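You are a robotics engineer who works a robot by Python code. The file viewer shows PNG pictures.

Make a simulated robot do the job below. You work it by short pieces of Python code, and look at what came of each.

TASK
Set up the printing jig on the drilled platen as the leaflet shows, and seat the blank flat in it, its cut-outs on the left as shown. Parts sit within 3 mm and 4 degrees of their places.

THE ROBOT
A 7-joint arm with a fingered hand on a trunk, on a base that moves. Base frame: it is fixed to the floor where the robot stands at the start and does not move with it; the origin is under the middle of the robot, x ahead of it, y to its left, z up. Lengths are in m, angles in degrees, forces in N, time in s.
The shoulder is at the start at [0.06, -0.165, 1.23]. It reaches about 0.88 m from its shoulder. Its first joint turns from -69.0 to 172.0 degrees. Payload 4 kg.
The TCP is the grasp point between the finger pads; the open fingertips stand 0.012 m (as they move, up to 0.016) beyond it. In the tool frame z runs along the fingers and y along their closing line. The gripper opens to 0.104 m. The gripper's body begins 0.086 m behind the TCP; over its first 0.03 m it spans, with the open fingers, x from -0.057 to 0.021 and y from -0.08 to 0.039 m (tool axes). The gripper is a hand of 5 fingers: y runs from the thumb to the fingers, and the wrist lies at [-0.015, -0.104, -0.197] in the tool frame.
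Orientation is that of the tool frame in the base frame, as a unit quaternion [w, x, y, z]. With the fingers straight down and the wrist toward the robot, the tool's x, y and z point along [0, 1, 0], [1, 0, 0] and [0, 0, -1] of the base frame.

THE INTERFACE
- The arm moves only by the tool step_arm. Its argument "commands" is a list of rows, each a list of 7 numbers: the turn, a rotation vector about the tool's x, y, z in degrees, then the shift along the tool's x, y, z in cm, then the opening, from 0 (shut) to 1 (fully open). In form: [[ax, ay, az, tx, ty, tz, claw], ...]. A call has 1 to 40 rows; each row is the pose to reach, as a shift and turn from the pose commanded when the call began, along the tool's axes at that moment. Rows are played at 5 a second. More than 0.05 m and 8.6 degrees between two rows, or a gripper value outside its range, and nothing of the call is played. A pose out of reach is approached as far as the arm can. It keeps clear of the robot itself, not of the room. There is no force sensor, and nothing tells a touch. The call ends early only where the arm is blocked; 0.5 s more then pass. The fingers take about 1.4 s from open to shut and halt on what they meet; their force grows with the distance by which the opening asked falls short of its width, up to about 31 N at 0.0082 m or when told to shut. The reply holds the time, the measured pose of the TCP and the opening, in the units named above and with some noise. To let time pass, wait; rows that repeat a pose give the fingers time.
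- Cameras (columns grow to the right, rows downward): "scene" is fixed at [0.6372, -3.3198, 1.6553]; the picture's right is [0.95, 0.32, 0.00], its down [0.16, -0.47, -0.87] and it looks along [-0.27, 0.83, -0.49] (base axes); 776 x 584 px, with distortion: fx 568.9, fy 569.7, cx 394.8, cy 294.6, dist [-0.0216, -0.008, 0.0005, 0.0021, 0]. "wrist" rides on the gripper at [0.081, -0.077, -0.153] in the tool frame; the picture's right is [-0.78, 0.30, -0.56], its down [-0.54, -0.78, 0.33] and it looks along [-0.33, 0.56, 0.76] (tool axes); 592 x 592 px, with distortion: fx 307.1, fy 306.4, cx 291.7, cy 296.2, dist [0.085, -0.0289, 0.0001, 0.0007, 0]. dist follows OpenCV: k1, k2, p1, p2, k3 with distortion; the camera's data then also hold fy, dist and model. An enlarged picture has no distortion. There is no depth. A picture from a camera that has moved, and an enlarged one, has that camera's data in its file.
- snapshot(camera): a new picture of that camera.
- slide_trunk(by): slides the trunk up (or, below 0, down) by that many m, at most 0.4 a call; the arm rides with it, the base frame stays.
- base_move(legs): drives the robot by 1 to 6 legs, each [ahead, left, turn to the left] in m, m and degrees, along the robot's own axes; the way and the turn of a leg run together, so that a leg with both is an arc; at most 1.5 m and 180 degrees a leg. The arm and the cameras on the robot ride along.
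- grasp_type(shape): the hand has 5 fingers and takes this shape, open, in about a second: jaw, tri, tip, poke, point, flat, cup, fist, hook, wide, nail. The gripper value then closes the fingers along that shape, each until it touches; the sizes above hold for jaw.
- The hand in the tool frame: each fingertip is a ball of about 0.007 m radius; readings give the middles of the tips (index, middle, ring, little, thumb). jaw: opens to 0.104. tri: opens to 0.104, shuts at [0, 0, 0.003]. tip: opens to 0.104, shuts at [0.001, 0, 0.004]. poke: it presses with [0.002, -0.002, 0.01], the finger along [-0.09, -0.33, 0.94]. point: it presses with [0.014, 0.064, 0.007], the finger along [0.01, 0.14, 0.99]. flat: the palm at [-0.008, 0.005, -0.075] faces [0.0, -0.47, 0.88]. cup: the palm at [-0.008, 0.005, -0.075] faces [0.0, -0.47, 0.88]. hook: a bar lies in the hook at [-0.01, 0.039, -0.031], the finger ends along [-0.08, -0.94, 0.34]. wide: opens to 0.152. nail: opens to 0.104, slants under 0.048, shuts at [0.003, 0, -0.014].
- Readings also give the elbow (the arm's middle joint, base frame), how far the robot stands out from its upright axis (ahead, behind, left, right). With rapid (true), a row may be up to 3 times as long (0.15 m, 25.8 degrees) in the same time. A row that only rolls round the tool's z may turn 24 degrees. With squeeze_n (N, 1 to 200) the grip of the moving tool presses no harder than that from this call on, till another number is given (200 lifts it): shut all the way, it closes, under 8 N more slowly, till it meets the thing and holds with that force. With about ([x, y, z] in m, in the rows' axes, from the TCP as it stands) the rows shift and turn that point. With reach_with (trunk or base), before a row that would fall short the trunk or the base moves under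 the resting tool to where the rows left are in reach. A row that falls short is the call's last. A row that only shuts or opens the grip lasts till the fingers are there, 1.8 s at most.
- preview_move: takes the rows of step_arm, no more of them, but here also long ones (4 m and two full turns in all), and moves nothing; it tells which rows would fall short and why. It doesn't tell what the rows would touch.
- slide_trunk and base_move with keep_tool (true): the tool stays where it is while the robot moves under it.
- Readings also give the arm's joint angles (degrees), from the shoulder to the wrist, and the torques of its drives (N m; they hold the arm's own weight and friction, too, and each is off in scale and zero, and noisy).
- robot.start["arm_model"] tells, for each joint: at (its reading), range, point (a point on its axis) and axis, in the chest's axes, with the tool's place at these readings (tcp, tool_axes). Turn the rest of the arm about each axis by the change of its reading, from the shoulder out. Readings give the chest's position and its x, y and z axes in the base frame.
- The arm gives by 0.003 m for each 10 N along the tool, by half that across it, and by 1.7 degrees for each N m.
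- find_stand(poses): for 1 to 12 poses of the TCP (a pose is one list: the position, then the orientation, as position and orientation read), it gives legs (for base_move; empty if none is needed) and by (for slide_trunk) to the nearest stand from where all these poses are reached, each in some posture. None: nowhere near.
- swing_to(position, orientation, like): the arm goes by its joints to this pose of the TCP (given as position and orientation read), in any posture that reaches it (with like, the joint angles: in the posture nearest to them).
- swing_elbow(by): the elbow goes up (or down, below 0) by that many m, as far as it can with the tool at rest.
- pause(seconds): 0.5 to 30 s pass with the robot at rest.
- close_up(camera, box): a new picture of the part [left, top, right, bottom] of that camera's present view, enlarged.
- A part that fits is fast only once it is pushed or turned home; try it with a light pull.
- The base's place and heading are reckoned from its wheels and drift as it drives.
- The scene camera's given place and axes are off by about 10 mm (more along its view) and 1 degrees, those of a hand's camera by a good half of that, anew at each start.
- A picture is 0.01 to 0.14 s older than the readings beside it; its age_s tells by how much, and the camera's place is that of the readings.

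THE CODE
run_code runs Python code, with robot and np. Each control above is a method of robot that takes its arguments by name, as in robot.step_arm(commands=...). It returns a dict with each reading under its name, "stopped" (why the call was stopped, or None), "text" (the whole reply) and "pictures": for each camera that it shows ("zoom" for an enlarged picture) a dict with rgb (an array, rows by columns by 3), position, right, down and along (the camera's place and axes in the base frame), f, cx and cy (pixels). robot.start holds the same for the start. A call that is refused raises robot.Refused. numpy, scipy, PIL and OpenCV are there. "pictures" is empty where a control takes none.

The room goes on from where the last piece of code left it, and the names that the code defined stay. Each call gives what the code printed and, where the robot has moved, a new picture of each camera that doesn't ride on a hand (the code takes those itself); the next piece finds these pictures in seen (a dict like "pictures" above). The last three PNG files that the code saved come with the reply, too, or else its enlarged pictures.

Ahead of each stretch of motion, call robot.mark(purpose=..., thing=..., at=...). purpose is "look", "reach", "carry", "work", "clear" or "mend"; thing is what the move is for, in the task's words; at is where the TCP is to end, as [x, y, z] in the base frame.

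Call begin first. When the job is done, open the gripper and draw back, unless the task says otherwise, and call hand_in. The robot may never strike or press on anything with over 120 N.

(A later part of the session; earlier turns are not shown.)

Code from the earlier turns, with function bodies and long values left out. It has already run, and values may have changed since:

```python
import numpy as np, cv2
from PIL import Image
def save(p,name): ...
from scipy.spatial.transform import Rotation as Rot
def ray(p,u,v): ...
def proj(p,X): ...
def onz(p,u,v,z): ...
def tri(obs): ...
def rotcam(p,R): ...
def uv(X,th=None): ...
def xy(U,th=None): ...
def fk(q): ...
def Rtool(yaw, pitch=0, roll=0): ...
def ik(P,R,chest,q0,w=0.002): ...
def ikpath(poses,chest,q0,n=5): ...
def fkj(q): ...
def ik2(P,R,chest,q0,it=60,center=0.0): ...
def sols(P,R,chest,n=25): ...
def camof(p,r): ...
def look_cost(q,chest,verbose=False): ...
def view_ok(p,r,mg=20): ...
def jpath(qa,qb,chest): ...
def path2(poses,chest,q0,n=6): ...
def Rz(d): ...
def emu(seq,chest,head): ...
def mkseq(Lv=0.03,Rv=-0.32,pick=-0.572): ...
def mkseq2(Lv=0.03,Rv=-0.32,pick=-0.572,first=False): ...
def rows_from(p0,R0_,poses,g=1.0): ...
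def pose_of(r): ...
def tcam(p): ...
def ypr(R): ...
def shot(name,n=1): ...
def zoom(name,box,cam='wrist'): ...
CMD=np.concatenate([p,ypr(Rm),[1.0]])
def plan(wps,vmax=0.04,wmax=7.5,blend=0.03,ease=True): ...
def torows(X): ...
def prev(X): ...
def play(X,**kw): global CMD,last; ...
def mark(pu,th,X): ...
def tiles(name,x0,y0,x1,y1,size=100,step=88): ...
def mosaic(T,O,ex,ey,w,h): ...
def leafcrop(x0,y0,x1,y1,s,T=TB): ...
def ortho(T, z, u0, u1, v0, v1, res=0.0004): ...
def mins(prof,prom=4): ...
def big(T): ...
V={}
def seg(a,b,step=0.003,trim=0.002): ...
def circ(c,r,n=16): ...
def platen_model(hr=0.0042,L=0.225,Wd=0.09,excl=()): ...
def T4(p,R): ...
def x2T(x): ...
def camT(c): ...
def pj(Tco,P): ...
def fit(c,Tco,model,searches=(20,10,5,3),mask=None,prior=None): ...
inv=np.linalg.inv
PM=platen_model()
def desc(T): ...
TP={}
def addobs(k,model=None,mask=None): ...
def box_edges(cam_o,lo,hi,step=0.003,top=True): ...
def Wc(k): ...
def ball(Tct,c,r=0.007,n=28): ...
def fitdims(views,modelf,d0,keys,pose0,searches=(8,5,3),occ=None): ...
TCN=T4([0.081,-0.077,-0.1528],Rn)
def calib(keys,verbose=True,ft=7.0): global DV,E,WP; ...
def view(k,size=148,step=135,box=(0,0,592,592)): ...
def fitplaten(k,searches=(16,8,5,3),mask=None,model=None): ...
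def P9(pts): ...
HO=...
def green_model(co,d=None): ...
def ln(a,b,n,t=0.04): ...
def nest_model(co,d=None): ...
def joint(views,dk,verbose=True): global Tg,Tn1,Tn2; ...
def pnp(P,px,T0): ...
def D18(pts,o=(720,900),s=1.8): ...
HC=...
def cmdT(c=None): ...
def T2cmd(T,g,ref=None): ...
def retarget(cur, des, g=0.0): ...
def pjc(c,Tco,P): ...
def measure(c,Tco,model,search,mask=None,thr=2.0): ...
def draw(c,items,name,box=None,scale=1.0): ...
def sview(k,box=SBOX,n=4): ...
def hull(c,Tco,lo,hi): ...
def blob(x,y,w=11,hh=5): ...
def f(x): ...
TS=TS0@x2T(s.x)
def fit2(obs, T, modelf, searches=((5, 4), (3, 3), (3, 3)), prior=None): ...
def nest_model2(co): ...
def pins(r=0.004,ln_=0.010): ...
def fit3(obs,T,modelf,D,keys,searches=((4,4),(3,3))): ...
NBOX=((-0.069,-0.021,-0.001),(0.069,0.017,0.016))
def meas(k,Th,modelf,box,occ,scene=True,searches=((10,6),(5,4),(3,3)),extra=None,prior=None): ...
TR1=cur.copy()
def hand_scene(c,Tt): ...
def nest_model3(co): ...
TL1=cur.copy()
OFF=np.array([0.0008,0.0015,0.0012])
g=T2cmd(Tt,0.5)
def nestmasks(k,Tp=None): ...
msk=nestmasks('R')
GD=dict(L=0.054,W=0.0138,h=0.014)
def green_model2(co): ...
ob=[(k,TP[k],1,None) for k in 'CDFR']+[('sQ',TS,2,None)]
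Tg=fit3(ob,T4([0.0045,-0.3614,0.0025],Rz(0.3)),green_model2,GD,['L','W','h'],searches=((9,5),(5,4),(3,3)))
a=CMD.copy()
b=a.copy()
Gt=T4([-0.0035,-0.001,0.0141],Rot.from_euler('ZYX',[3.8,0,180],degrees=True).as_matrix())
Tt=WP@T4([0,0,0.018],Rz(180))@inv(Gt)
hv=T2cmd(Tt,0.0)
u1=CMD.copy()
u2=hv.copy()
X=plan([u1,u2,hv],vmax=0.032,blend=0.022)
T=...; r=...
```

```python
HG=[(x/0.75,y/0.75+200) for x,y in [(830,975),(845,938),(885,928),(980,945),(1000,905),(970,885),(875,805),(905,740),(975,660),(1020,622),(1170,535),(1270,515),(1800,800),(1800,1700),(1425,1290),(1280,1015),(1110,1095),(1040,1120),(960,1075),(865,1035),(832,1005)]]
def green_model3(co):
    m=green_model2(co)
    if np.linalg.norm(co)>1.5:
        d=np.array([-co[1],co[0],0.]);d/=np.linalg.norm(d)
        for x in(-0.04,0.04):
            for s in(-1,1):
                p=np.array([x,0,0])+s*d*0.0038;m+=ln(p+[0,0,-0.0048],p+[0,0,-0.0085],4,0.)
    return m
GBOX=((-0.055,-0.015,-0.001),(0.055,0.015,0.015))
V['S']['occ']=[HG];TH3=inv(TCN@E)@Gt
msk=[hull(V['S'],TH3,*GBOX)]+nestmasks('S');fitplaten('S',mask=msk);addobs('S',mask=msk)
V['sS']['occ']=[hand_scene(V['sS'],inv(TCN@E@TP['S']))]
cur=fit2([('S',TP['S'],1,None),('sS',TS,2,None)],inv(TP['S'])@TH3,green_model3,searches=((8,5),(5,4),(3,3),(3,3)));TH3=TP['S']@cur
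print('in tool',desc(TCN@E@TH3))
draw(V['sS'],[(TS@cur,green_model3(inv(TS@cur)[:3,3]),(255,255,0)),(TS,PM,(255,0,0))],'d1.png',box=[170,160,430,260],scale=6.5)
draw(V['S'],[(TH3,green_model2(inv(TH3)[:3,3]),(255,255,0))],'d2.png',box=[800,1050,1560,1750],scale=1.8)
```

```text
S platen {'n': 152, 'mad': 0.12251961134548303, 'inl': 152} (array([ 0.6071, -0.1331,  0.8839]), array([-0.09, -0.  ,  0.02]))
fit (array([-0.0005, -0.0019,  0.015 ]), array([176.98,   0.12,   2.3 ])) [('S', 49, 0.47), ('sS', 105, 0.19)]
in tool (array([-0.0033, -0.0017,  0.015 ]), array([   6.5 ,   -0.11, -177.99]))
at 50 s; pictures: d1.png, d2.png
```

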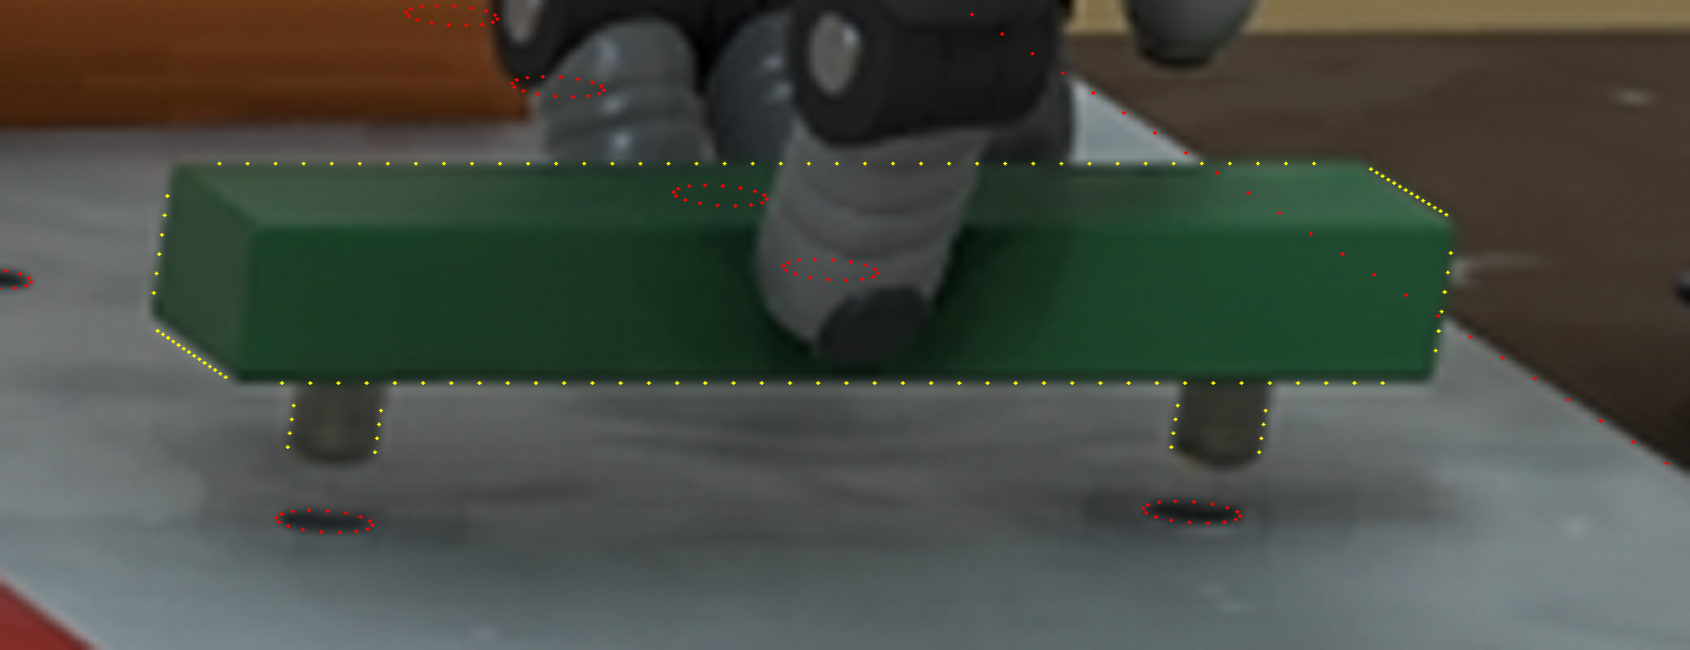

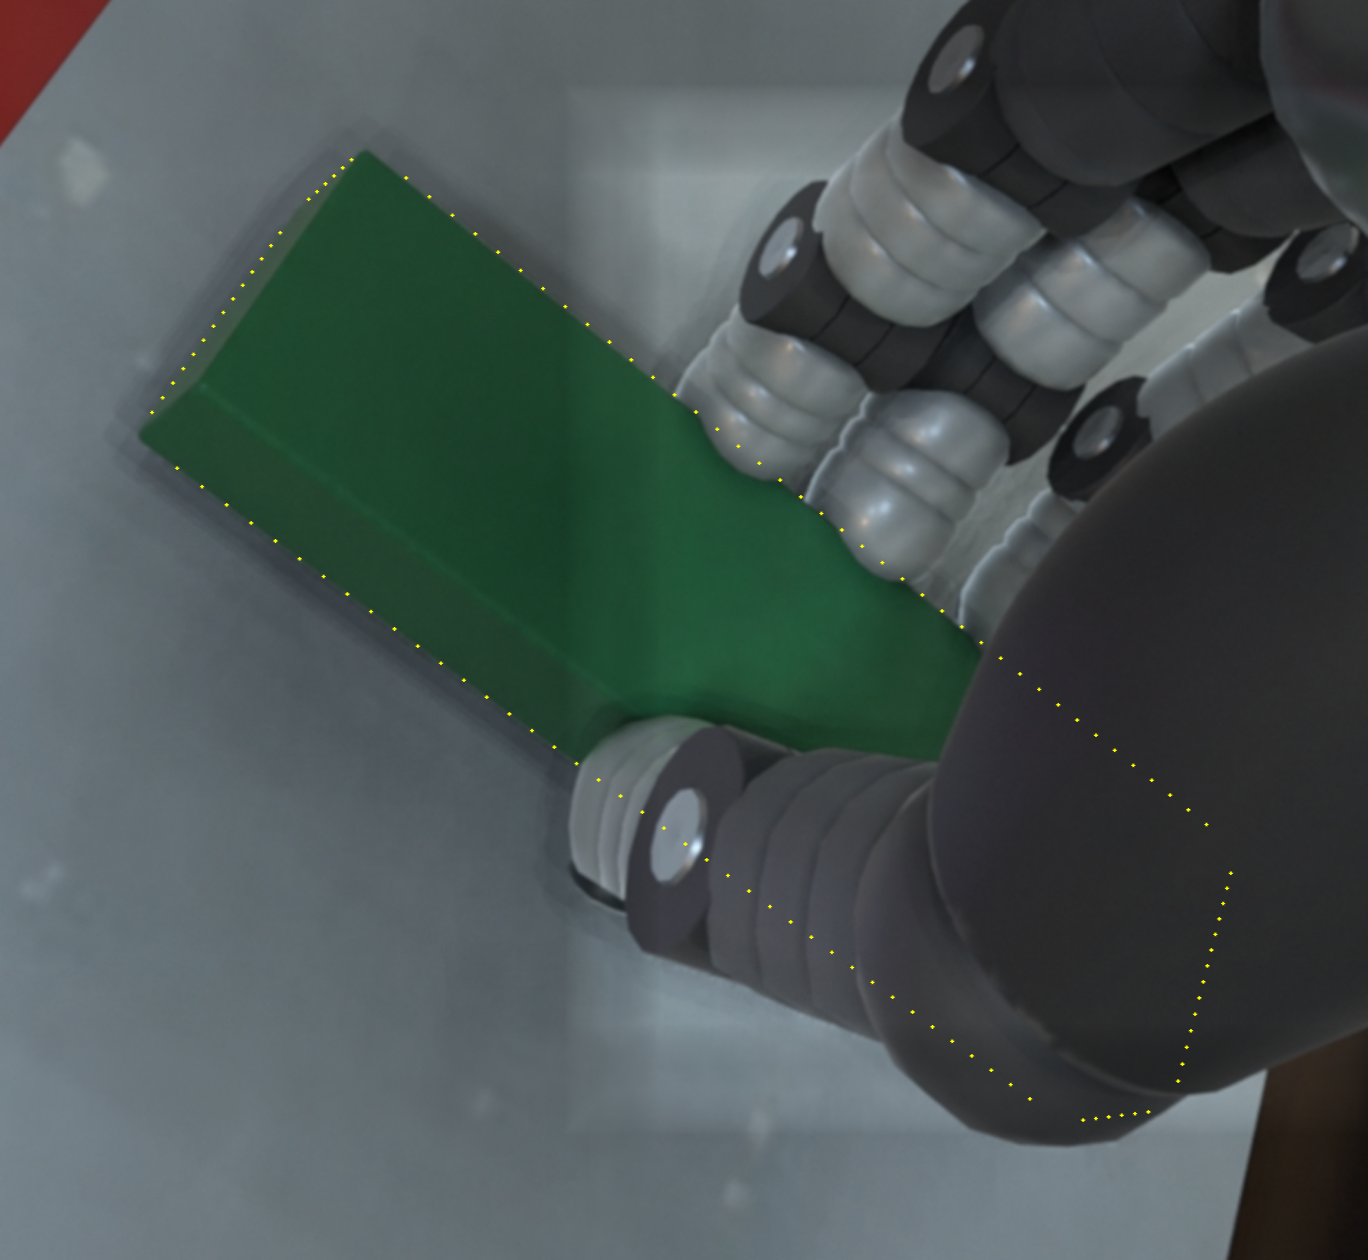

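```python
cur_=cur@T4([0,0,0],Rot.from_euler('x',-0.3,degrees=True).as_matrix())
hv=retarget(cur_,T4([0,0,0.0118],Rz(180)));print(hv-CMD)
r=play(plan([hv],vmax=0.004,wmax=2,ease=False));print(r['fingertips'])
cur,TH3=meas('T',TH3,green_model3,GBOX,HG,extra=nestmasks,searches=((8,5),(5,4),(3,3),(3,3)))
draw(V['sT'],[(TS@cur,green_model3(inv(TS@cur)[:3,3]),(255,255,0))],'d1.png',box=[170,160,430,260],scale=6.5)
```

```text
[ 0.0004  0.0011 -0.0032  3.0284 -2.0008 -0.1174  0.    ]
stopped None | pos [ 0.6054 -0.1322  0.9117] err mm [ 1.   1.1 -0.1] ang err [-0.36  0.03 -0.27] w 0.0188 
 q [45.9, 35.4, -85.2, 101.7, -106.0, 44.1, 140.5] tau [11.78, 1.6, 4.8, 5.41, 0.54, -0.76, -0.1] chest z 1.3892
[[0.0057, 0.0183, 0.0037], [-0.0109, 0.0168, 0.0039], [-0.0278, 0.0155, 0.0005], [-0.0435, 0.0148, -0.0118], [0.0008, -0.0199, 0.0027]]
T platen {'n': 150, 'mad': 0.12625138459024104, 'inl': 150} (array([ 0.6068, -0.1339,  0.8838]), array([-0.12, -0.11, -0.03]))
fit (array([ 0.0005, -0.0009,  0.0125]), array([-179.42,   -0.2 ,    0.53])) [('T', 48, 0.22), ('sT', 103, 0.35)]
   in tool (array([-0.0034, -0.0018,  0.0147]), array([   5.98,    0.14, -177.56])) tool in platen [-0.0031  0.      0.0273]
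at 52 s; pictures: scene, d1.png
```

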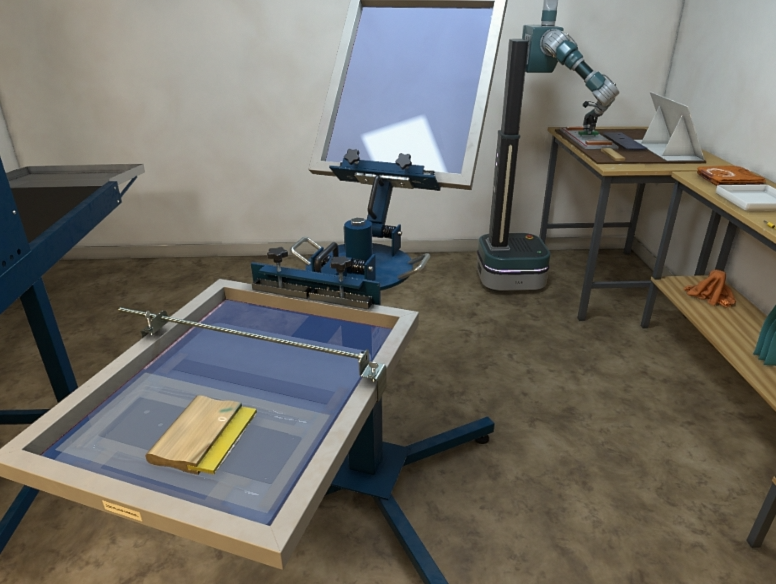

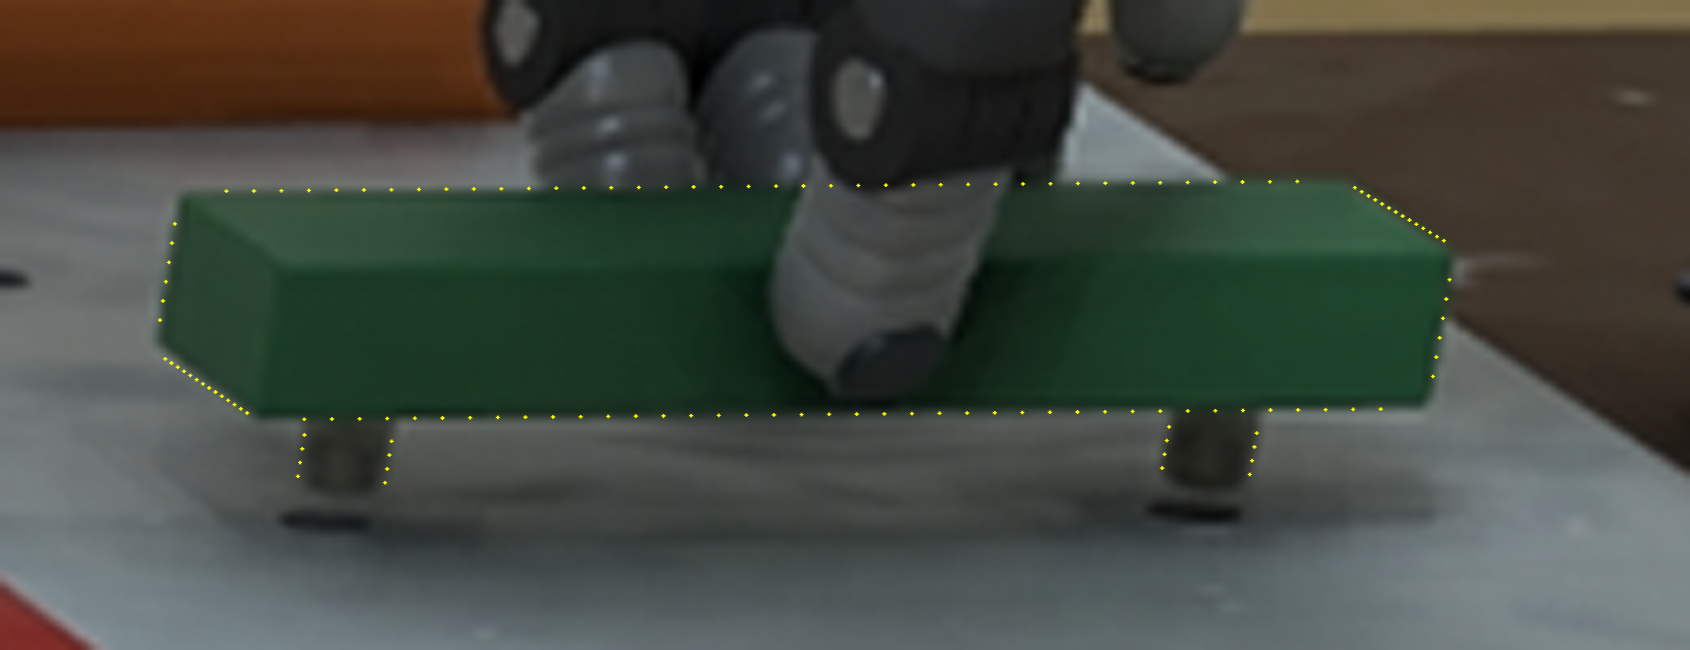

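```python
mark('work','green bar (middle of the jig)',CMD-np.array([0,0,0.0125,0,0,0,0]))
cur_=cur@T4([0,0,0],Rot.from_euler('x',-0.3,degrees=True).as_matrix())
a=retarget(cur_,T4([-0.0002,0,0.0112],Rz(180)));b=retarget(cur_,T4([-0.0002,0,0.0068],Rz(180)))
r=play(np.array([a,(a+b)/2,b]));print(r['fingertips'])
cur,TH3=meas('U',TH3,green_model3,GBOX,HG,extra=nestmasks,searches=((8,5),(5,4),(3,3),(3,3)))
draw(V['sU'],[(TS@cur,green_model2(inv(TS@cur)[:3,3]),(255,255,0))],'d1.png',box=[170,160,430,260],scale=6.5)
```

```text
stopped None | pos [ 0.6051 -0.1317  0.9045] err mm [ 1.3  0.7 -1.6] ang err [-0.15  0.18  0.18] w 0.0194 
 q [45.2, 35.0, -85.3, 100.8, -106.6, 43.4, 140.5] tau [11.92, -0.31, 4.85, 5.51, 0.4, -0.86, -0.04] chest z 1.3892
[[0.0057, 0.0183, 0.0037], [-0.0109, 0.0168, 0.0039], [-0.0278, 0.0155, 0.0005], [-0.0435, 0.0148, -0.0118], [0.0004, -0.0201, 0.0031]]
U platen {'n': 132, 'mad': 0.14418693715655695, 'inl': 132} (array([ 0.6076, -0.1346,  0.8837]), array([-0.15, -0.04, -0.13]))
fit (array([ 0.0003, -0.0001,  0.0054]), array([179.9 ,   0.27,   0.75])) [('U', 45, 0.42), ('sU', 101, 0.63)]
   in tool (array([-0.0036, -0.002 ,  0.0148]), array([   6.09,   -0.42, -177.29])) tool in platen [-0.0035  0.0011  0.0203]
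at 53 s; pictures: scene, d1.png
```

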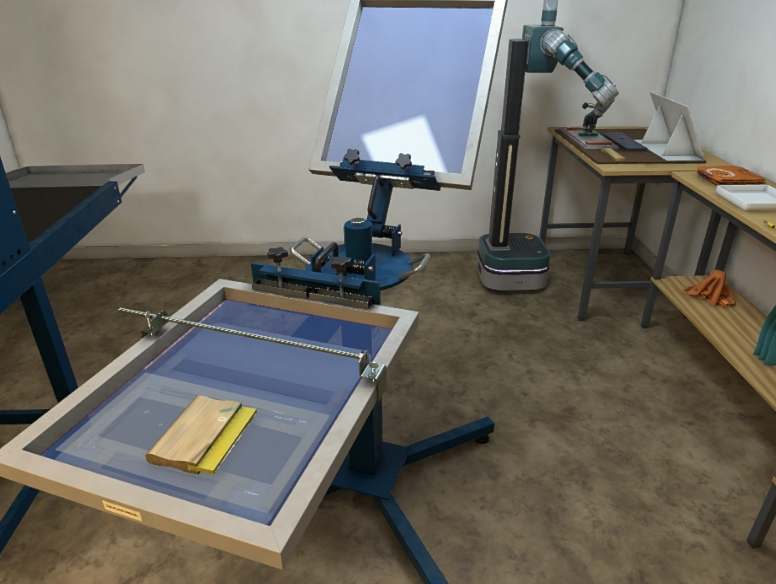

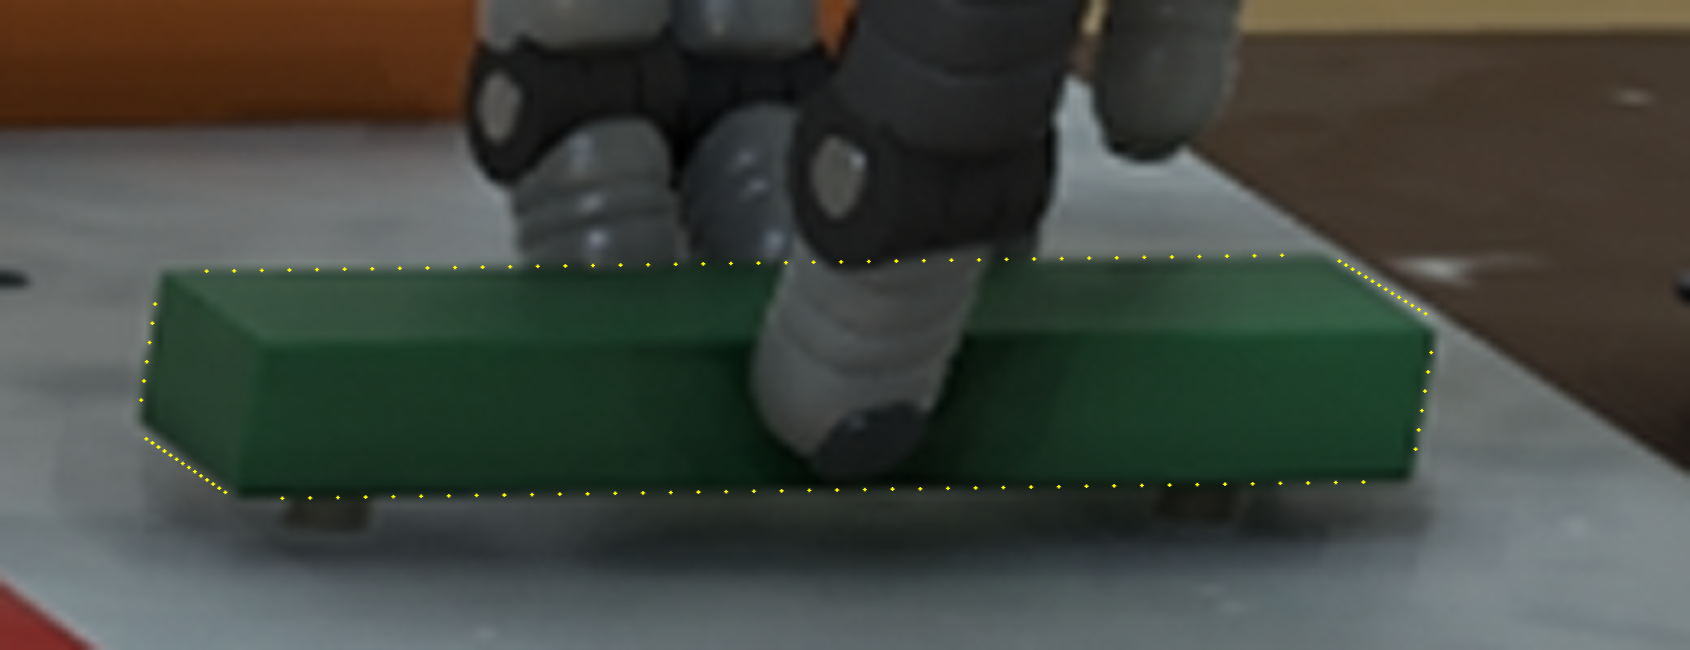

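```python
b=CMD.copy();b[2]-=0.0102
r=play(np.array([CMD+(b-CMD)*s for s in(0.35,0.7,1.0)]));print(r['fingertips'])
cur,TH3=meas('W',TH3,green_model2,GBOX,HG,extra=nestmasks,searches=((10,5),(5,4),(3,3),(3,3)));TG1=cur.copy()
draw(V['sW'],[(TS@cur,green_model2(inv(TS@cur)[:3,3]),(255,255,0))],'d1.png',box=[170,160,430,260],scale=6.5)
c=sview('W2',box=[598,126,662,162]);save(c,'d2.png')
c=V['B2'];draw(c,[(TP['B'],PM,(255,0,0))],'d3.png',box=[200,1250,1250,2080],scale=1.5)
```

```text
stopped None | pos [ 0.604  -0.1317  0.8992] err mm [0.2 0.7 3.3] ang err [-0.26  0.09  0.04] w 0.0195 
 q [44.6, 34.6, -85.4, 99.9, -106.6, 42.8, 139.8] tau [9.74, -0.03, 3.09, 4.44, 0.28, -0.47, -0.17] chest z 1.3893
[[0.0057, 0.0183, 0.0037], [-0.0109, 0.0168, 0.0039], [-0.0278, 0.0155, 0.0005], [-0.0435, 0.0148, -0.0118], [0.0004, -0.0201, 0.0031]]
W platen {'n': 142, 'mad': 0.14126717030541816, 'inl': 141} (array([ 0.6071, -0.1338,  0.8842]), array([-0.17, -0.03, -0.03]))
fit (array([ 0.0006,  0.0003, -0.0004]), array([-179.26,   -0.24,    1.01])) [('W', 49, 0.57), ('sW', 88, 0.3)]
   in tool (array([-0.0041, -0.0019,  0.0148]), array([   5.25,    0.23, -176.97])) tool in platen [-0.0036  0.0012  0.0145]
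at 53 s; pictures: scene, d1.png, d2.png, d3.png
```

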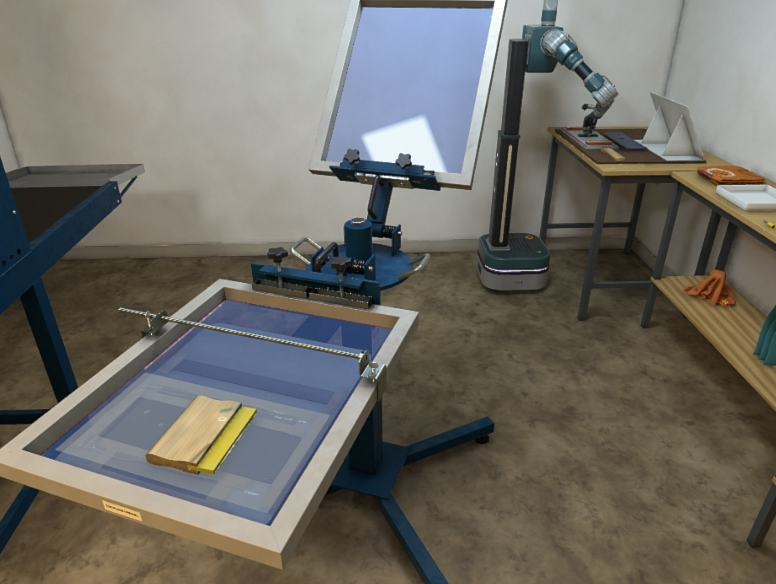

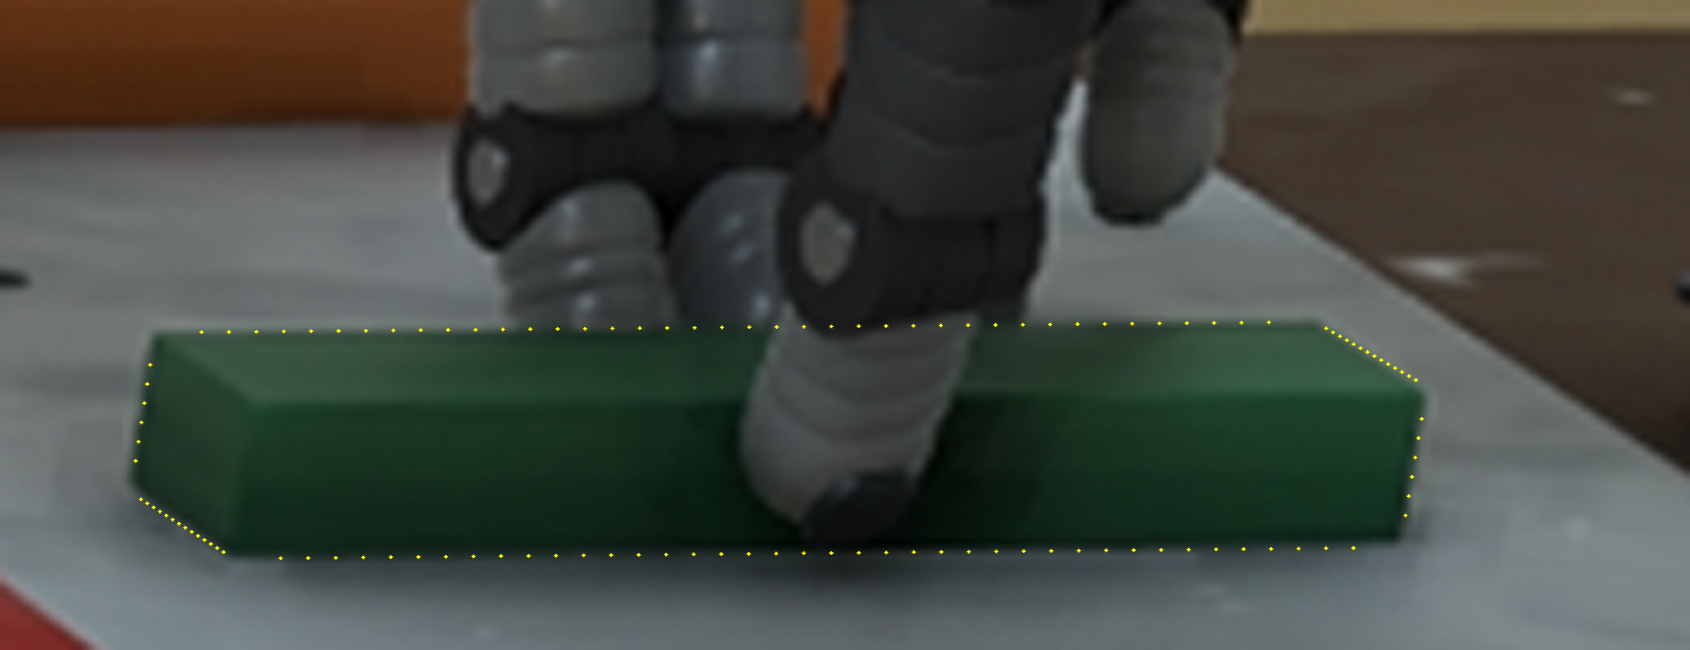

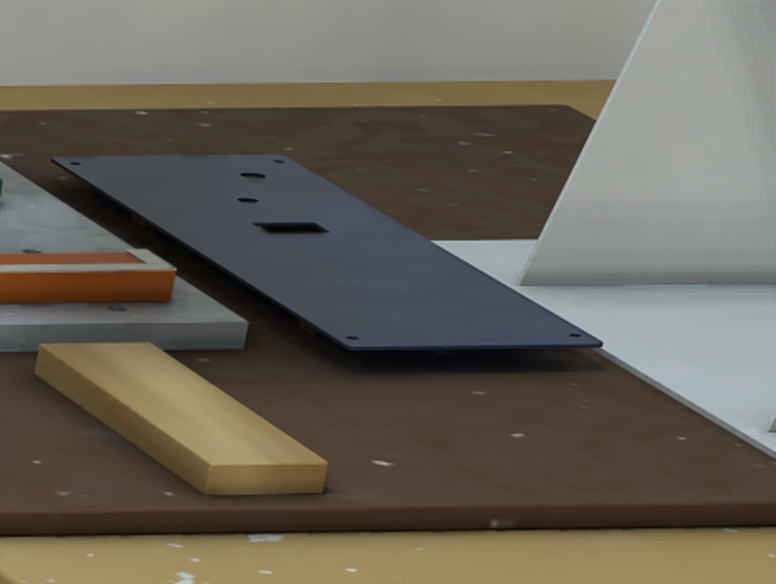

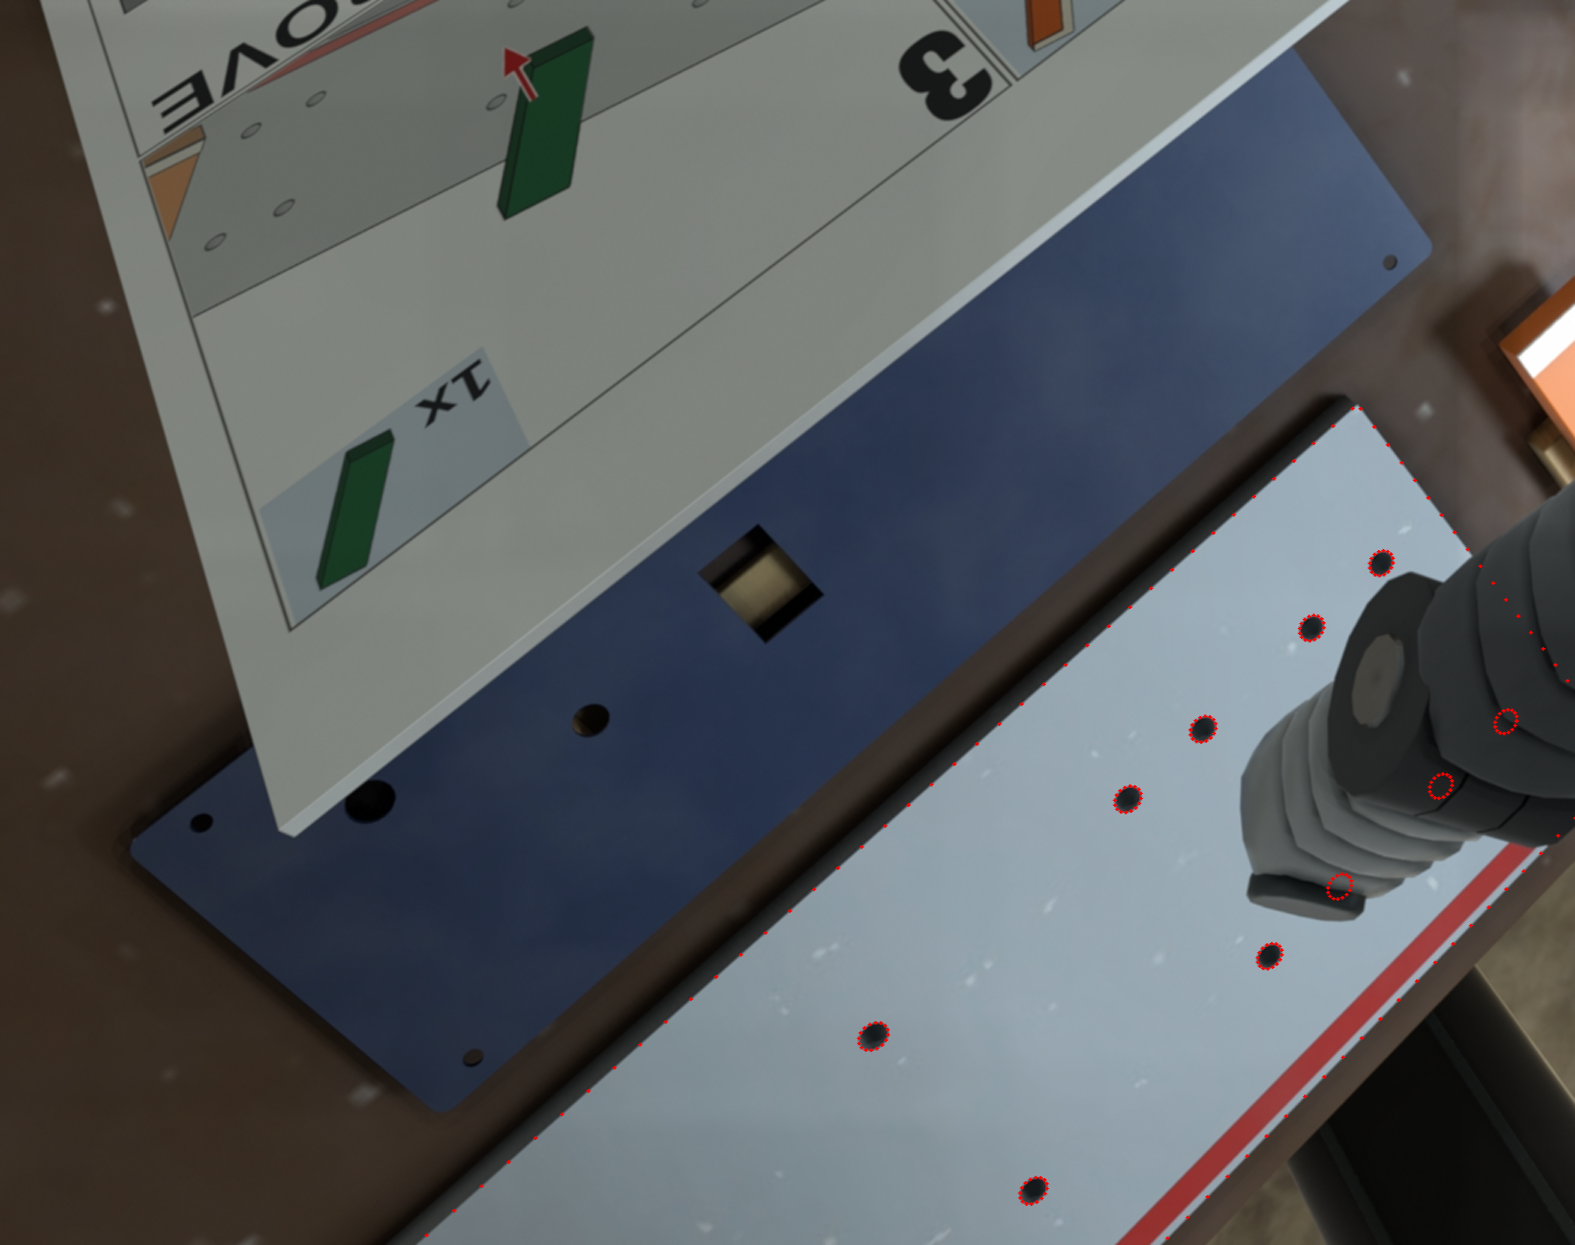

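```python
BD=dict(W=0.05725,L=0.18,t=0.002,hx=0.05,hy=0.165,hr=0.0025,ax=0.022,ay=0.1365,ar=0.0058,by=0.0875,br=0.0046,cy=0.0335,cw=0.015,cl=0.010)
def blank_model(co,d=None):
    # origin: middle of the top face; x across (away from the robot), y along (to the left)
    d=d or BD;Wd,L,t=d['W'],d['L'],d['t'];m=[]
    zb=lambda vis:-t if vis else 0
    m+=ln((-Wd,-L,zb(co[0]<-Wd)),(-Wd,L,zb(co[0]<-Wd)),70,.02)+ln((Wd,-L,zb(co[0]>Wd)),(Wd,L,zb(co[0]>Wd)),70,.02)
    m+=ln((-Wd,-L,zb(co[1]<-L)),(Wd,-L,zb(co[1]<-L)),30,.06)+ln((-Wd,L,zb(co[1]>L)),(Wd,L,zb(co[1]>L)),30,.06)
    def far(c,r,n): # the near rim of a hole is an occluding edge of the top face
        out=[]
        for p,tg in circ(c,r,n):
            out.append((p,tg))
        return out
    if np.linalg.norm(co)<1.5:
        for sx in(-1,1):
            for sy in(-1,1): m+=far([sx*d['hx'],sy*d['hy'],0],d['hr'],10)
        m+=far([d['ax'],d['ay'],0],d['ar'],16)+far([0,d['by'],0],d['br'],14)
        q=[(-d['cw'],d['cy']-d['cl'],0),(d['cw'],d['cy']-d['cl'],0),(d['cw'],d['cy']+d['cl'],0),(-d['cw'],d['cy']+d['cl'],0)]
        for i in range(4): m+=ln(q[i],q[(i+1)%4],8,.12)
    return m
TP['B2']=TP['B'];V['B2']['occ']=[[(x/1.5+200,y/1.5+1250) for x,y in [(30,0),(280,840),(300,845),(1360,0)]]]
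Tb=T4([0.1708,-0.0958,0.002],Rz(0.1))
V['sW']['occ']=[hand_scene(V['sW'],inv(TCN@E@TP['W']))]
ob=[(k,TP[k],1,None) for k in ['B2','C','D','F','R']]+[('sW',TS,2,None)]
draw(V['B2'],[(TP['B']@Tb,blank_model(inv(TP['B']@Tb)[:3,3]),(255,255,0))],'d1.png',box=[200,1250,1250,2080],scale=1.2)
draw(V['sW'],[(TS@Tb,blank_model(inv(TS@Tb)[:3,3]),(255,255,0))],'d2.png',box=[400,170,776,400],scale=3.5)
```

```text
at 53 s; pictures: d1.png, d2.png
```

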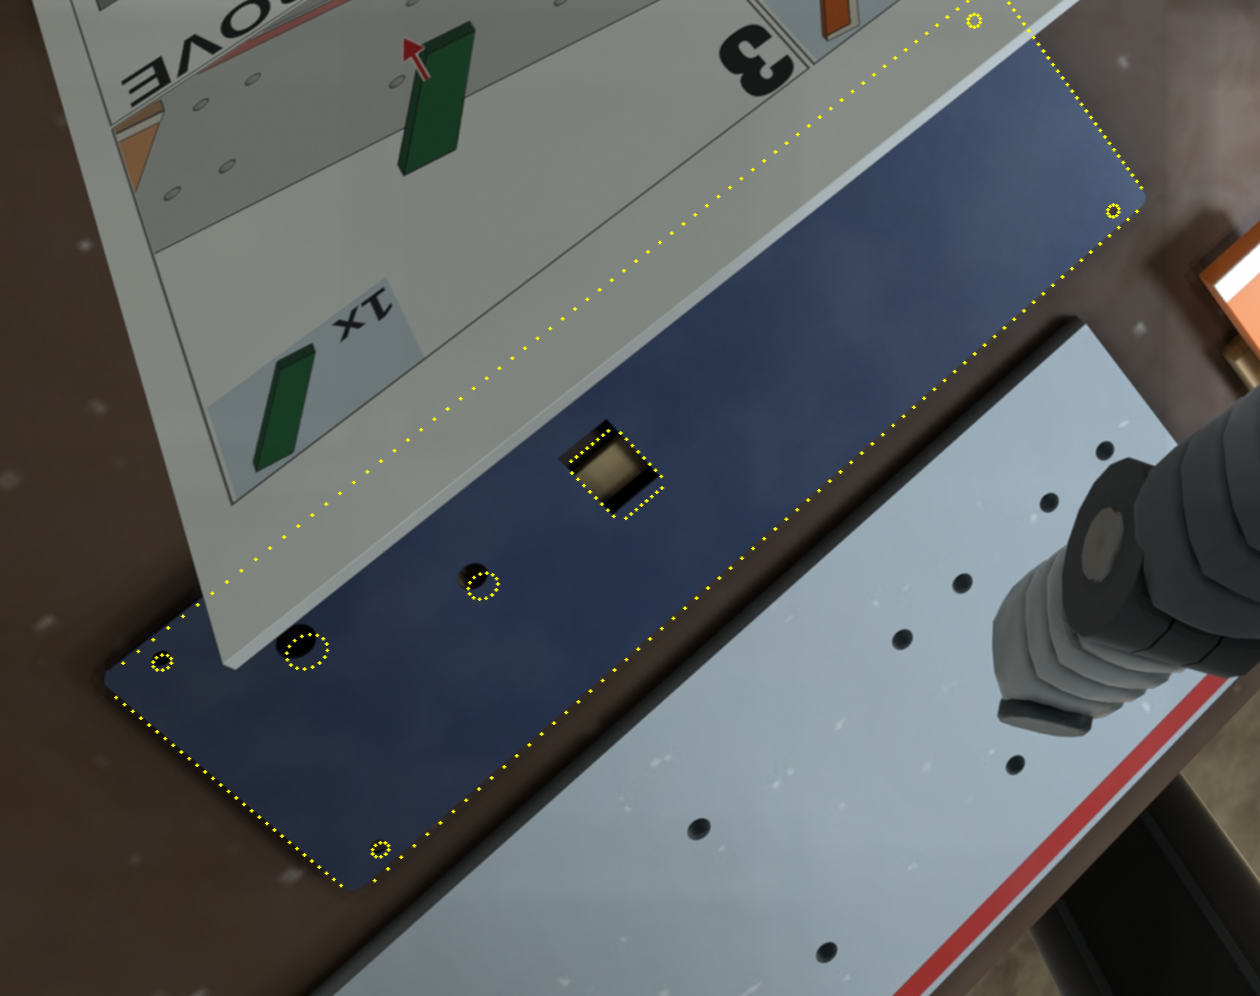

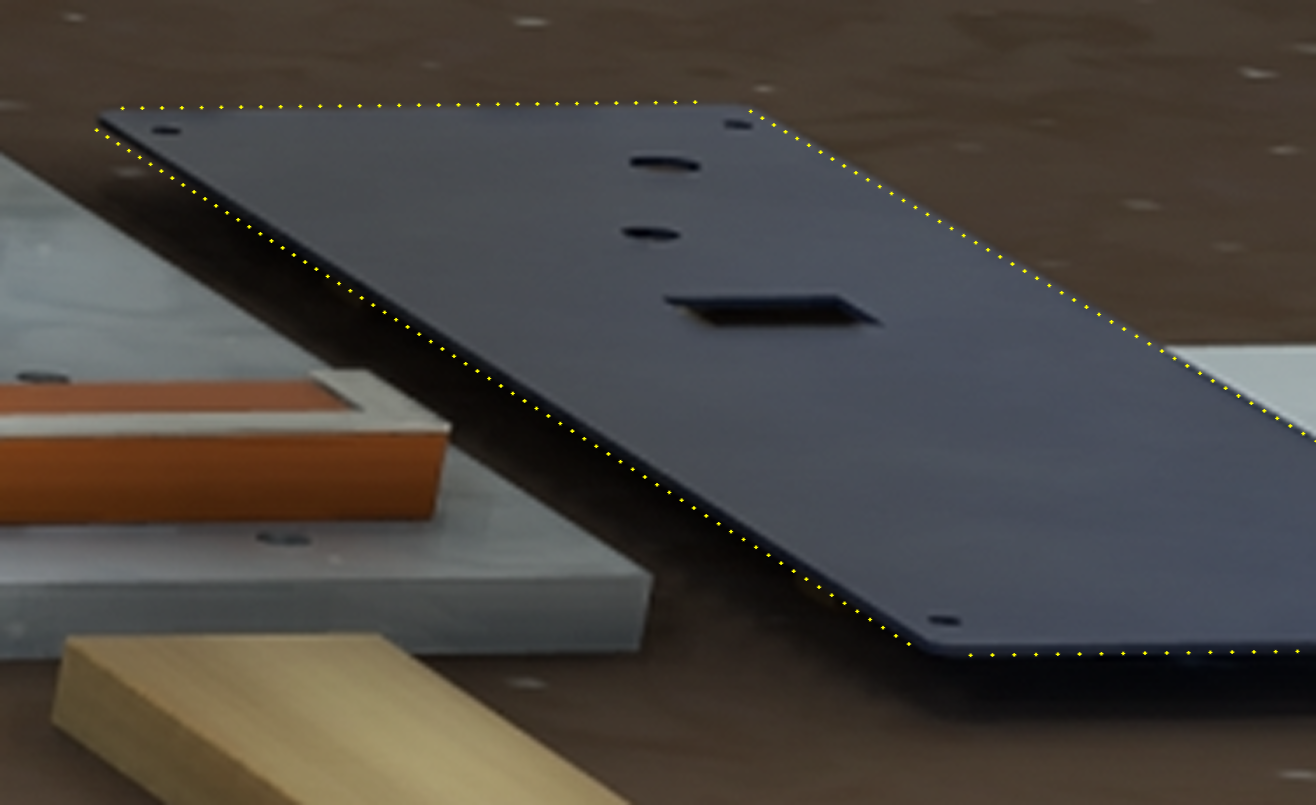

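```python
def back(c,Tco,u,v,z=0):
    Toc=inv(Tco);d=Toc[:3,:3]@np.array([(u-c['cx'])/c['f'],(v-c['cy'])/c['f'],1]);o=Toc[:3,3];return o+d*(z-o[2])/d[2]
for p in [(370,801),(590,720),(698,573),(759,524),(824,594),(766,642),(201,823),(473,1057),(1390,262)]:
    print(back(V['B2'],TP['B']@Tb,p[0]/1.5+200,p[1]/1.5+1250))
def blank_model(co,d=None):
    d=d or BD;Wd,L=d['W'],d['L'];m=[]
    m+=ln((-Wd,-L,0),(-Wd,L,0),70,.02)+ln((Wd,-L,0),(Wd,L,0),70,.02)+ln((-Wd,-L,0),(Wd,-L,0),30,.06)+ln((-Wd,L,0),(Wd,L,0),30,.06)
    if np.linalg.norm(co)<1.5:
        for sx in(-1,1):
            for sy in(-1,1): m+=circ([sx*d['hx'],sy*d['hy'],0],d['hr'],10)
        m+=circ([d['ax'],d['ay'],0],d['ar'],16)+circ([d['bx'],d['by'],0],d['br'],14)
    q=[(d['cx']-d['cw'],d['cy']-d['cl'],0),(d['cx']+d['cw'],d['cy']-d['cl'],0),(d['cx']+d['cw'],d['cy']+d['cl'],0),(d['cx']-d['cw'],d['cy']+d['cl'],0)]
    for i in range(4): m+=ln(q[i],q[(i+1)%4],8,.12)
    return m
BD.update(ax=0.027,ay=0.1375,bx=0.005,by=0.0885,cx=0.004,cy=0.0345,W=0.0573)
Tb=fit3(ob,Tb,blank_model,BD,['W','L','hx','hy','hr','ax','ay','ar','bx','by','br','cx','cy','cw','cl'],searches=((6,5),(4,4),(3,3)))
print('blank in table frame',desc(WP@Tb))
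draw(V['B2'],[(TP['B']@Tb,blank_model(inv(TP['B']@Tb)[:3,3]),(255,255,0))],'d1.png',box=[200,1250,1250,2080],scale=1.2)
c=V['sW2'];draw(c,[(TS@Tb,blank_model(inv(TS@Tb)[:3,3]),(255,255,0))],'d2.png',scale=2)
Image.fromarray(V['A']['rgb'][700:1500,300:1100]).resize((1200,1200)).save('d3.png')
```

```text
[0.0272 0.1363 0.    ]
[0.0052 0.0876 0.    ]
[0.0186 0.0434 0.    ]
[0.0184 0.0236 0.    ]
[-0.0108  0.0237  0.    ]
[-0.0106  0.0431  0.    ]
[0.0511 0.1644 0.    ]
[-0.0486  0.1645  0.    ]
[-0.0495 -0.1649  0.    ]
fit (array([ 0.1717, -0.0959,  0.0017]), array([-0.02,  0.05,  0.  ])) {'W': 57.46, 'L': 179.75, 't': 2.0, 'hx': 49.95, 'hy': 164.77, 'hr': 2.47, 'ax': 25.75, 'ay': 136.64, 'ar': 5.59, 'by': 87.74, 'br': 4.52, 'cy': 33.65, 'cw': 14.89, 'cl': 9.82, 'bx': 3.93, 'cx': 3.09} [('B2', 213, 0.11), ('C', 41, 0.17), ('D', 34, 0.31), ('F', 94, 0.13), ('R', 153, 0.24), ('sW', 191, 0.52)]
blank in table frame (array([ 0.7799, -0.2301,  0.8858]), array([-0.18,  0.06, -0.06]))
at 53 s; pictures: d1.png, d2.png, d3.png
```

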